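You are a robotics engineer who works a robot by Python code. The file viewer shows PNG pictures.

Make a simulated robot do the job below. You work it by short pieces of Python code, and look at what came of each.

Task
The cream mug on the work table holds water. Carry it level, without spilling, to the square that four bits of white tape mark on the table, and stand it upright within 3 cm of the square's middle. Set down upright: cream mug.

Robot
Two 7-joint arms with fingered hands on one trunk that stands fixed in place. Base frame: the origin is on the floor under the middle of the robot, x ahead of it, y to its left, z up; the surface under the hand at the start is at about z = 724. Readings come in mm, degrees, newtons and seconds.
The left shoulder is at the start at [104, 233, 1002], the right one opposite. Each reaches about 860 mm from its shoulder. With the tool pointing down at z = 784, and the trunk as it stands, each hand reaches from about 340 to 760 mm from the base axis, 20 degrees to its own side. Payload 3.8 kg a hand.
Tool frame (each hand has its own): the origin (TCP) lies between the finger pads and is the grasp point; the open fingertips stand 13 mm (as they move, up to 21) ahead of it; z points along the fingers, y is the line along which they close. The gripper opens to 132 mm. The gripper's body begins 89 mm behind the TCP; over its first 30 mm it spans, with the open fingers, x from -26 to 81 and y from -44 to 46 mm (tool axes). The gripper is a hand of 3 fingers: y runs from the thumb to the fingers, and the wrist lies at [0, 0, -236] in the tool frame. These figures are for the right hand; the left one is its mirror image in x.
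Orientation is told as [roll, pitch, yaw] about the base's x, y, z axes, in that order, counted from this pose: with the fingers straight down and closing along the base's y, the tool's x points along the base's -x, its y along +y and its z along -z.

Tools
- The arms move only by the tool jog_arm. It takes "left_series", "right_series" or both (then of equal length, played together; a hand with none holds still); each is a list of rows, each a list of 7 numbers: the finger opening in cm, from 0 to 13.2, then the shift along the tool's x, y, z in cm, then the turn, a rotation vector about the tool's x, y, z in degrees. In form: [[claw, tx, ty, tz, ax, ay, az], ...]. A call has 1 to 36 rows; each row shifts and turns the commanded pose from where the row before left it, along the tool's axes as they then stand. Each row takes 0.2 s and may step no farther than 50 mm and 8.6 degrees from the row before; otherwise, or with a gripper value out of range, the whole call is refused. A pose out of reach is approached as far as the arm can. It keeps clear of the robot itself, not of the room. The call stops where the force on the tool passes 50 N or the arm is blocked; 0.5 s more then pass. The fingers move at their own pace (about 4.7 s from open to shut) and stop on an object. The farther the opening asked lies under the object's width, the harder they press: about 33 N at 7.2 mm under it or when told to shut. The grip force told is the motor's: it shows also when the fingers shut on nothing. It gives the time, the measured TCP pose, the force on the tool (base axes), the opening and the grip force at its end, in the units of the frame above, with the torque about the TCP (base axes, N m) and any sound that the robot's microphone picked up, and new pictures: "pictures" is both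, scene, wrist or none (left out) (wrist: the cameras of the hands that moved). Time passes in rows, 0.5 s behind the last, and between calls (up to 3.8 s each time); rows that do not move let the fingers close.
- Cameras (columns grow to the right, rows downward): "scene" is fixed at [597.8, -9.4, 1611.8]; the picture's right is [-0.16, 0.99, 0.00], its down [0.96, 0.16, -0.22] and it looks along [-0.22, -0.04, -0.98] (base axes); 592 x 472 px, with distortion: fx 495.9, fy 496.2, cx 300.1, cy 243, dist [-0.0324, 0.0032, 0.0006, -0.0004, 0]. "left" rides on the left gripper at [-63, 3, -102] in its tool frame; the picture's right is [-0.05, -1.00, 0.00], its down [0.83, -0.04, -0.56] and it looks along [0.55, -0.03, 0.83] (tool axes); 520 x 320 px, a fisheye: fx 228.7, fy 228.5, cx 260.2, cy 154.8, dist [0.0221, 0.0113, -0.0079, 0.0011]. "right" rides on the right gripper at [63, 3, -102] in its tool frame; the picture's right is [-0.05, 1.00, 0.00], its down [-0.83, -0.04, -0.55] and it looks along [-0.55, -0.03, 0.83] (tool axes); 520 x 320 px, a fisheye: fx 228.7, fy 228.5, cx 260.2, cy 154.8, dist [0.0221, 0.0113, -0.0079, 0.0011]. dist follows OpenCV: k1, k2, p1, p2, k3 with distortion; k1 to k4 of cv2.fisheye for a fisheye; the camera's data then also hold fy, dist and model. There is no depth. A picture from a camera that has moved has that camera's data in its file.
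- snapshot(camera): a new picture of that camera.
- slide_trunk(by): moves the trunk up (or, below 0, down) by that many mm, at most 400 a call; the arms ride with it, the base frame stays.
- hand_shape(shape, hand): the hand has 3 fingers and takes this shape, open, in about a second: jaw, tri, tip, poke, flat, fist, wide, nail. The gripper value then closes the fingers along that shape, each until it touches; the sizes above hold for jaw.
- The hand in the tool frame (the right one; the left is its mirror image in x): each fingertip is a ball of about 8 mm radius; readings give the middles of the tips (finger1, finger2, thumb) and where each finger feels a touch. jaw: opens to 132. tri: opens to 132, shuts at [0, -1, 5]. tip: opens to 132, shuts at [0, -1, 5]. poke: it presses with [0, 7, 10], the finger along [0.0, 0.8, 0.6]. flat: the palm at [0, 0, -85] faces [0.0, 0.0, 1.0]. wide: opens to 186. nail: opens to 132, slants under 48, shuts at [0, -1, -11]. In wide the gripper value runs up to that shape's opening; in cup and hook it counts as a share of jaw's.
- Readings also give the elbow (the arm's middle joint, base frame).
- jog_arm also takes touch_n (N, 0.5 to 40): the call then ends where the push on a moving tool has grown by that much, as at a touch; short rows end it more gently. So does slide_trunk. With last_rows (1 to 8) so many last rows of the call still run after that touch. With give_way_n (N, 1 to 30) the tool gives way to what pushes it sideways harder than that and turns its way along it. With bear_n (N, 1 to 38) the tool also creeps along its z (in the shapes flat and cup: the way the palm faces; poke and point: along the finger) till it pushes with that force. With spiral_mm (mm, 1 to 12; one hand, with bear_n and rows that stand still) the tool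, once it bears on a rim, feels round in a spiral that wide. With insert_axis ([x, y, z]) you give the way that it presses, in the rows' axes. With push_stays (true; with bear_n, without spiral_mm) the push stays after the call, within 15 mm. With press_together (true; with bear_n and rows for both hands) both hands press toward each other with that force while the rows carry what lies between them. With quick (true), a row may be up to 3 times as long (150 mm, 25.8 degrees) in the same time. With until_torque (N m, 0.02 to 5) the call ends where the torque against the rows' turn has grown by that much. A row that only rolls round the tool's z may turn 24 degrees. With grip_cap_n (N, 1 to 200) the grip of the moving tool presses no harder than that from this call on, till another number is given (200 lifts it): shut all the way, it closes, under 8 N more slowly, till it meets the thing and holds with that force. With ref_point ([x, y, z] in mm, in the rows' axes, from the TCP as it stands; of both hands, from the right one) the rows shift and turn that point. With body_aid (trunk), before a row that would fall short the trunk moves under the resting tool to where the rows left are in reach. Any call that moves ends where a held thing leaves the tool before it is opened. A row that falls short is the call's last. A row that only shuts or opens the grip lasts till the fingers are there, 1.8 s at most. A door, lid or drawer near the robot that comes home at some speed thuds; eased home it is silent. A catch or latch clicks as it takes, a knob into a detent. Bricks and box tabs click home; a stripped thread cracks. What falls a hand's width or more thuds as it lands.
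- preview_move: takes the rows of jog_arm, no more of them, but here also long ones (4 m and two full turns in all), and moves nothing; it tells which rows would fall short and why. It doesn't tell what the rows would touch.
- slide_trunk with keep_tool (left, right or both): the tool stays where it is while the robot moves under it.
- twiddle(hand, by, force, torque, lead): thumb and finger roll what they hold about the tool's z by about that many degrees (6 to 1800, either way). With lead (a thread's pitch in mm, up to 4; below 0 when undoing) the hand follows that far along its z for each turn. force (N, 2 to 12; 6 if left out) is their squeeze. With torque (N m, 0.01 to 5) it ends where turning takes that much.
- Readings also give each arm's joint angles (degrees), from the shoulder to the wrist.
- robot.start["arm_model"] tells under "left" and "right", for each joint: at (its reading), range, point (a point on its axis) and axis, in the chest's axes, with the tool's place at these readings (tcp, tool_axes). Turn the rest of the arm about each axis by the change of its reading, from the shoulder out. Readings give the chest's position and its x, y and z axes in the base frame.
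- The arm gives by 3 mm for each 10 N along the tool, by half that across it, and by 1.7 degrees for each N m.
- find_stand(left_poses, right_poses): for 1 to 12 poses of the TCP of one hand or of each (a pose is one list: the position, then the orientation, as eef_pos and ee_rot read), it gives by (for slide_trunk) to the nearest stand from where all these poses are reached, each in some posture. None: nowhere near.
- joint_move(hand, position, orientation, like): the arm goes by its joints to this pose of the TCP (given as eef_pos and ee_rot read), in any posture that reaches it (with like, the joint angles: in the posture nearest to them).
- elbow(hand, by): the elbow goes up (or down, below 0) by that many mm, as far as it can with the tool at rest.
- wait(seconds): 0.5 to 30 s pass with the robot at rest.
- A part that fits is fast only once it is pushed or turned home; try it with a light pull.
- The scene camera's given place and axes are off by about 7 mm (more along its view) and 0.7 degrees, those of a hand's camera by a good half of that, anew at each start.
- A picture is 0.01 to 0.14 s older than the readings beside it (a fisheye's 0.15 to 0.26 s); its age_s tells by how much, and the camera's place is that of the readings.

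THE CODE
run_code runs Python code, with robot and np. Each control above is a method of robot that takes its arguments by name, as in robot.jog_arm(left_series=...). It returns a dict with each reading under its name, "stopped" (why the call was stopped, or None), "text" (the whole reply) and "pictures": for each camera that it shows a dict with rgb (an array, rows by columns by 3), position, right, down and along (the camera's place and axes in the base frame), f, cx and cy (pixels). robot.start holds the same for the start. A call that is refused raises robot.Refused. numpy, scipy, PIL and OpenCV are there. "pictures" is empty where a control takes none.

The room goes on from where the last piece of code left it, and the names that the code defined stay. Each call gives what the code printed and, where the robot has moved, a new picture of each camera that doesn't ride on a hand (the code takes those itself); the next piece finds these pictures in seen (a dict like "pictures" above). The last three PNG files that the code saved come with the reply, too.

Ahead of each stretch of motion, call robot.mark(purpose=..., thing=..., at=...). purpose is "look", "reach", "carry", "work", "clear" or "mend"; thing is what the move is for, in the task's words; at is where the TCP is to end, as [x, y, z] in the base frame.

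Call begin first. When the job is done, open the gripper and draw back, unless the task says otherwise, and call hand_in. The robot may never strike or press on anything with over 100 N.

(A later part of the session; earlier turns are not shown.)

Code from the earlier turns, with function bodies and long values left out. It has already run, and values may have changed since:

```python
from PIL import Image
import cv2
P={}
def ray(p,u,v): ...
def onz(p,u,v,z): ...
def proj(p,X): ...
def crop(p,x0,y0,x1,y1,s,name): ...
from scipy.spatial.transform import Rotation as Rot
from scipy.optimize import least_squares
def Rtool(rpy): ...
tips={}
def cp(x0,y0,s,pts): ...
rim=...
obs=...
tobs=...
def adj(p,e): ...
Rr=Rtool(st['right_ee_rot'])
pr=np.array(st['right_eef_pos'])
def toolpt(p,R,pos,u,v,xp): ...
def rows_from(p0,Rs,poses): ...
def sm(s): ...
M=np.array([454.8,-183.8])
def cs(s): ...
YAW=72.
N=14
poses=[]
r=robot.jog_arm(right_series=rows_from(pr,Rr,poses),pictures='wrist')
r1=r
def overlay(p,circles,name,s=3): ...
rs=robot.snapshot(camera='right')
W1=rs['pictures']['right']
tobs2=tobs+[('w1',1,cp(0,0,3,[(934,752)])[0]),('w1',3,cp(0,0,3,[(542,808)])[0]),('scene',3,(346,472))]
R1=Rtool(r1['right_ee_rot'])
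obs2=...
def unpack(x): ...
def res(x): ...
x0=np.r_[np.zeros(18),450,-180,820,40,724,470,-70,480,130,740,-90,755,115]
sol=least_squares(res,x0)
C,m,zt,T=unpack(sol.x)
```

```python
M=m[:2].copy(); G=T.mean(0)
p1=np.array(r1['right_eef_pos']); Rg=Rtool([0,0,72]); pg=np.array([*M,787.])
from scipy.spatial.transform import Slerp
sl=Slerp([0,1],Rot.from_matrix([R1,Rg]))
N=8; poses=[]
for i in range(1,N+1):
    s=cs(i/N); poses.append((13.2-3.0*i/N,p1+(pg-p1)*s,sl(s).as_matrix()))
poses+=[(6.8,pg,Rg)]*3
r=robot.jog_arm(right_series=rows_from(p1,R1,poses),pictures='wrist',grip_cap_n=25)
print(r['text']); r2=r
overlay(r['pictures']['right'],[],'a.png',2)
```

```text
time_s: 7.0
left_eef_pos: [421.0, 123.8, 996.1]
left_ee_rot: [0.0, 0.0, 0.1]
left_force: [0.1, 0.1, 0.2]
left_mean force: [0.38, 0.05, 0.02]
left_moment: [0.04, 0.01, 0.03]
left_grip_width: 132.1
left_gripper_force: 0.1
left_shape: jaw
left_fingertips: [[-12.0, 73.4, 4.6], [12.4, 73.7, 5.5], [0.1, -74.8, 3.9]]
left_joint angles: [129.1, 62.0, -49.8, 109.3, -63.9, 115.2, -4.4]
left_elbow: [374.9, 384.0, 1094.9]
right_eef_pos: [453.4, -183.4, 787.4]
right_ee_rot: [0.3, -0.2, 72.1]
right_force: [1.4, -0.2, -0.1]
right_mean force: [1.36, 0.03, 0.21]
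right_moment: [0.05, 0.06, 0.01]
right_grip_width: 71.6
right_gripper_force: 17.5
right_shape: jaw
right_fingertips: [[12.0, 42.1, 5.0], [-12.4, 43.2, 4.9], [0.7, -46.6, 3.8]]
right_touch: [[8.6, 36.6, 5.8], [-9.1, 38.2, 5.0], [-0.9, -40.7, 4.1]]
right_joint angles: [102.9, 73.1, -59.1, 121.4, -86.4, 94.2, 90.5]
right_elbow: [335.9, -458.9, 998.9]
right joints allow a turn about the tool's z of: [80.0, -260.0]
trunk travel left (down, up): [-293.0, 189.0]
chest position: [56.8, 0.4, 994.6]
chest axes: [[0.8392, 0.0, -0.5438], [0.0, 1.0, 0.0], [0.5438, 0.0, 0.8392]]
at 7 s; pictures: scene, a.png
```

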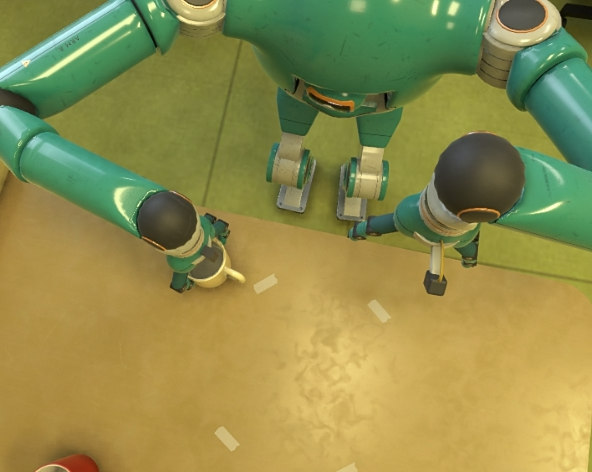

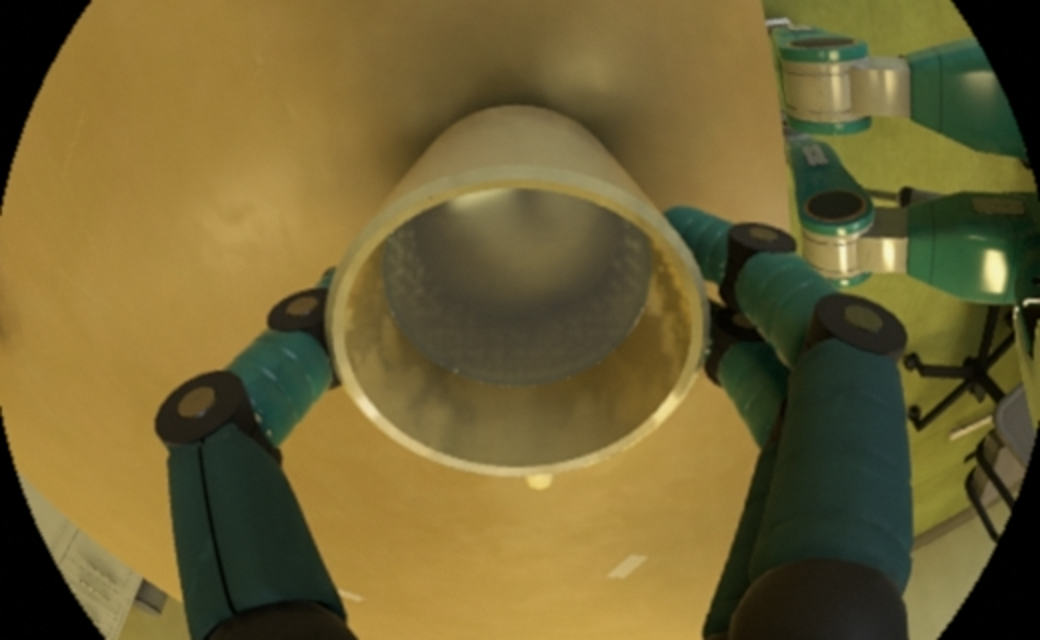

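```python
robot.mark(purpose='carry',thing='cream mug',at=[float(G[0]),float(G[1]),787.])
W2=r2['pictures']['right']
poses=[(6.2,pg,Rg)]
N=7
for i in range(1,N+1): poses.append((6.2,pg+np.array([0,0,40*sm(i/N)]),Rg))
r=robot.jog_arm(right_series=rows_from(pg,Rg,poses),pictures='wrist')
print('\n'.join(l for l in r['text'].split('\n') if not l.startswith('left'))); r3=r
overlay(r['pictures']['right'],[],'a.png',2)
```

```text
time_s: 8.9
right_eef_pos: [453.6, -183.6, 827.3]
right_ee_rot: [0.2, -0.1, 72.1]
right_force: [-0.9, -0.9, -3.9]
right_moment: [-0.03, 0.02, -0.03]
right_grip_width: 71.4
right_gripper_force: 24.6
right_shape: jaw
right_fingertips: [[12.0, 42.1, 5.0], [-12.3, 41.9, 5.3], [0.7, -46.6, 3.8]]
right_touch: [[9.1, 37.0, 4.9], [-10.1, 38.1, 4.2], [-0.1, -40.9, 3.8]]
right_joint angles: [106.9, 73.5, -56.4, 120.5, -81.6, 98.2, 90.9]
right_elbow: [335.5, -455.7, 1014.5]
right joints allow a turn about the tool's z of: [80.0, -260.0]
trunk travel left (down, up): [-293.0, 189.0]
chest position: [57.0, 0.3, 994.6]
chest axes: [[0.8391, 0.0001, -0.5439], [0.0, 1.0, 0.0001], [0.5439, -0.0001, 0.8391]]
at 9 s; pictures: scene, a.png
```

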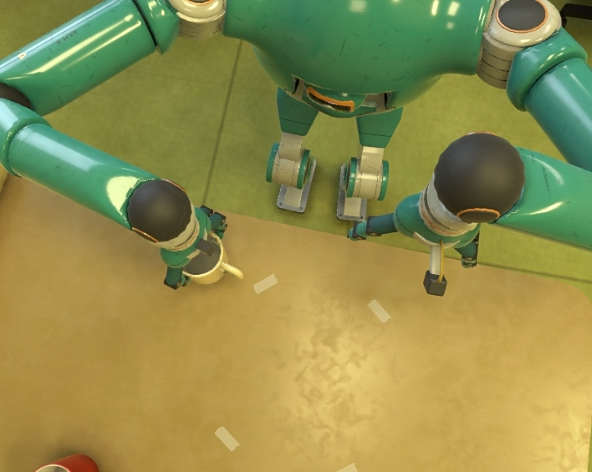

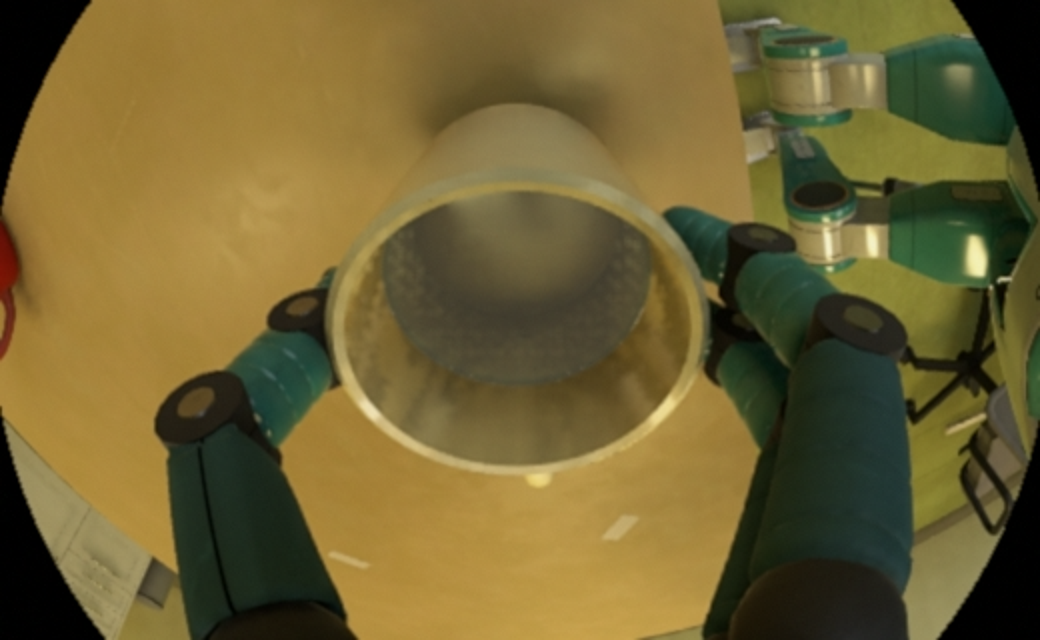

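```python
pa=pg+np.array([0,0,40.]); N=22; poses=[]
for i in range(1,N+1):
    xy=M+(G-M)*sm(i/20); z=827-31*cs((i-13)/9)
    poses.append((6.2,[*xy,z],Rg))
rows=rows_from(pa,Rg,poses)
pv=robot.preview_move(right_series=rows)['text']; print(pv)
assert 'every row is in reach' in pv
r=robot.jog_arm(right_series=rows)
show=lambda r: print('\n'.join(l for l in r['text'].split('\n') if not l.startswith(('left','chest','trunk'))))
show(r); r4=r
if r['stopped'] is None:
    r=robot.jog_arm(right_series=[[6.2,0,0,d,0,0,0] for d in (.2,.2,.2,.15,.15,.1,.1,.1,.1,.1,.1)],touch_n=3.5,pictures='wrist')
    show(r); r5=r
    overlay(r['pictures']['right'],[],'a.png',2)
```

```text
every row is in reach
right fingertips at the last pose, as now bent (base frame): [[565.0, 21.0, 793.0], [572.0, 44.0, 793.0], [653.0, 5.0, 793.0]]
time_s: 13.5
right_eef_pos: [608.3, 18.9, 798.0]
right_ee_rot: [0.1, -0.2, 72.1]
right_force: [0.1, 0.0, -4.1]
right_moment: [-0.02, 0.02, 0.03]
right_grip_width: 71.4
right_gripper_force: 24.3
right_shape: jaw
right_fingertips: [[12.0, 42.1, 5.0], [-12.3, 41.9, 5.3], [0.7, -46.6, 3.8]]
right_touch: [[9.5, 36.9, 4.6], [-10.4, 38.1, 5.8], [0.5, -41.6, 4.1]]
right_joint angles: [121.0, 28.5, -67.8, 60.5, -93.7, 96.3, 75.9]
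right_elbow: [427.8, -216.5, 1003.4]
right joints allow a turn about the tool's z of: [100.0, -240.0]
time_s: 15.9
right_eef_pos: [610.0, 21.1, 787.5]
right_ee_rot: [0.2, -0.2, 72.1]
right_force: [-0.4, -1.3, -2.6]
right_moment: [-0.03, 0.06, 0.0]
right_grip_width: 71.4
right_gripper_force: 25.0
right_shape: jaw
right_fingertips: [[12.0, 42.1, 5.0], [-12.3, 41.9, 5.3], [0.7, -46.6, 3.8]]
right_touch: [[8.8, 36.9, 5.2], [-9.7, 37.9, 4.9], [-0.2, -41.2, 4.7]]
right_joint angles: [120.1, 28.3, -68.1, 60.5, -94.1, 95.4, 75.9]
right_elbow: [426.6, -215.8, 997.1]
right joints allow a turn about the tool's z of: [100.0, -240.0]
stopped in row 9 (right hand): the force on the tool changed by as much as was asked; the commanded pose now lies on the row's line, as far along as the tool got
at 16 s; pictures: scene, a.png
```

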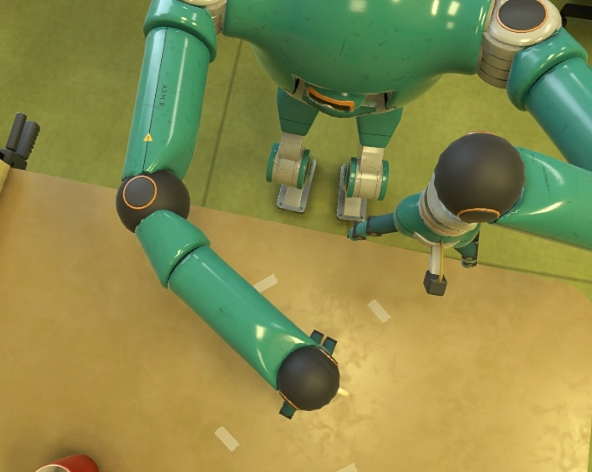

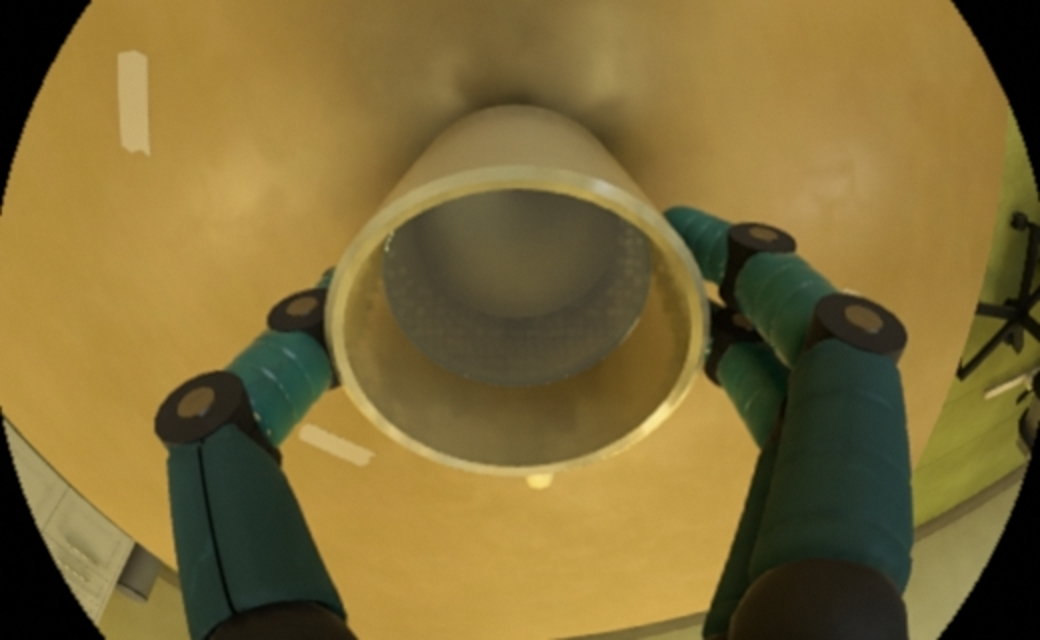

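```python
p5=np.array(r5['right_eef_pos']); pe=np.array([545.,-130.,900.])
robot.mark(purpose='clear',thing='cream mug',at=[float(v) for v in pe])
rows=[[7.2,0,0,.05,0,0,0],[11.5,0,0,0,0,0,0]]
N=14; poses=[]
for i in range(1,N+1):
    z=p5[2]+(pe[2]-p5[2])*cs(i/10); xy=p5[:2]+(pe[:2]-p5[:2])*cs((i-5.5)/8.5)
    poses.append((min(13.2,11.5+.5*i),[*xy,z],Rg))
rows+=rows_from(p5,Rg,poses)
pv=robot.preview_move(right_series=rows)['text']; print(pv)
assert 'every row is in reach' in pv
r=robot.jog_arm(right_series=rows,pictures='both'); show(r); r6=r
overlay(r['pictures']['right'],[],'a.png',2)
overlay(adj(r['pictures']['scene'],sol.x[:6]),[(*G,813,39),(*G,725,1)],'b.png',2)
```

```text
every row is in reach
right fingertips at the last pose, as now bent (base frame): [[500.0, -131.0, 893.0], [507.0, -108.0, 894.0], [588.0, -147.0, 894.0]]
time_s: 20.5
right_eef_pos: [543.4, -132.4, 898.9]
right_ee_rot: [0.1, -0.3, 72.3]
right_force: [0.9, 0.4, -0.3]
right_moment: [-0.02, 0.02, 0.03]
right_grip_width: 130.9
right_gripper_force: 0.1
right_shape: jaw
right_fingertips: [[11.8, 73.6, 4.9], [-11.6, 74.0, 4.6], [-0.2, -75.3, 3.6]]
right_joint angles: [125.0, 60.2, -67.2, 93.0, -78.5, 101.7, 80.8]
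right_elbow: [382.6, -377.6, 1068.8]
right joints allow a turn about the tool's z of: [90.0, -250.0]
at 21 s; pictures: scene, a.png, b.png
```

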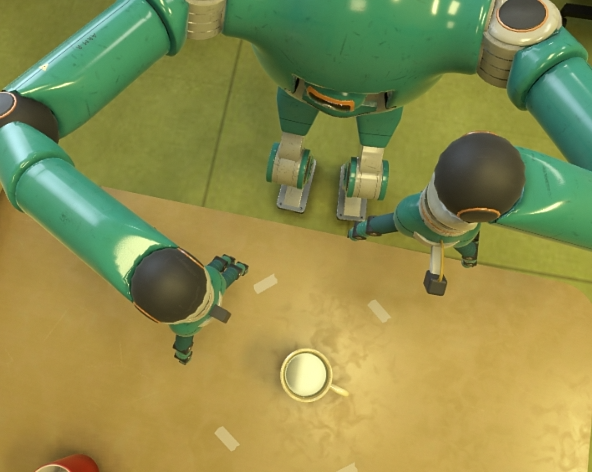

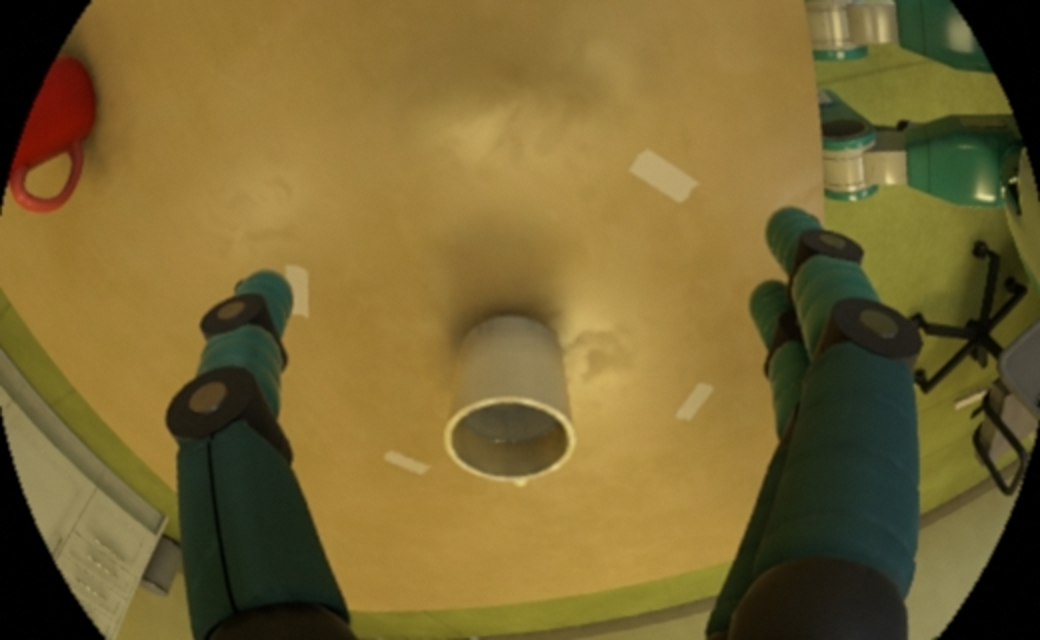

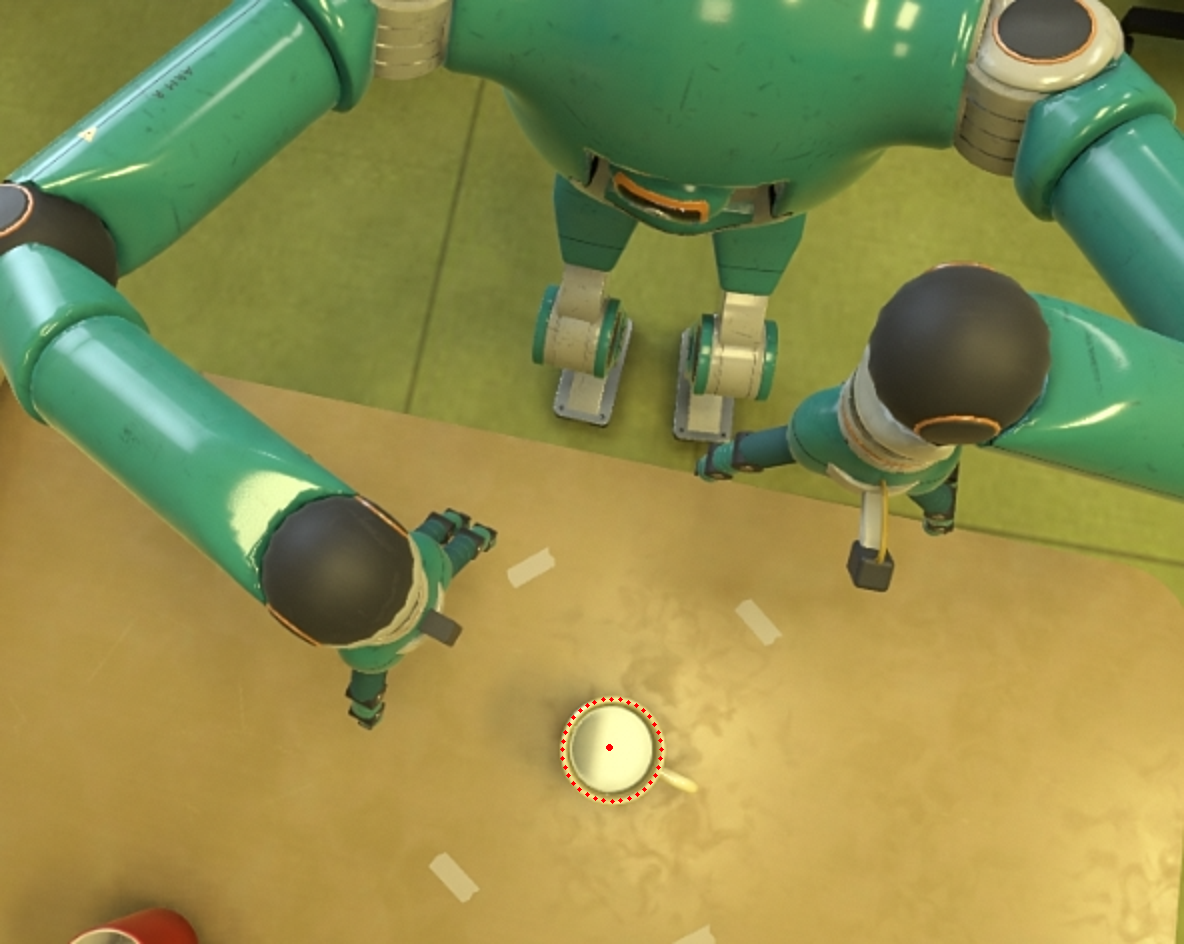

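Request:
hand_in()

```text
Handed in.
```

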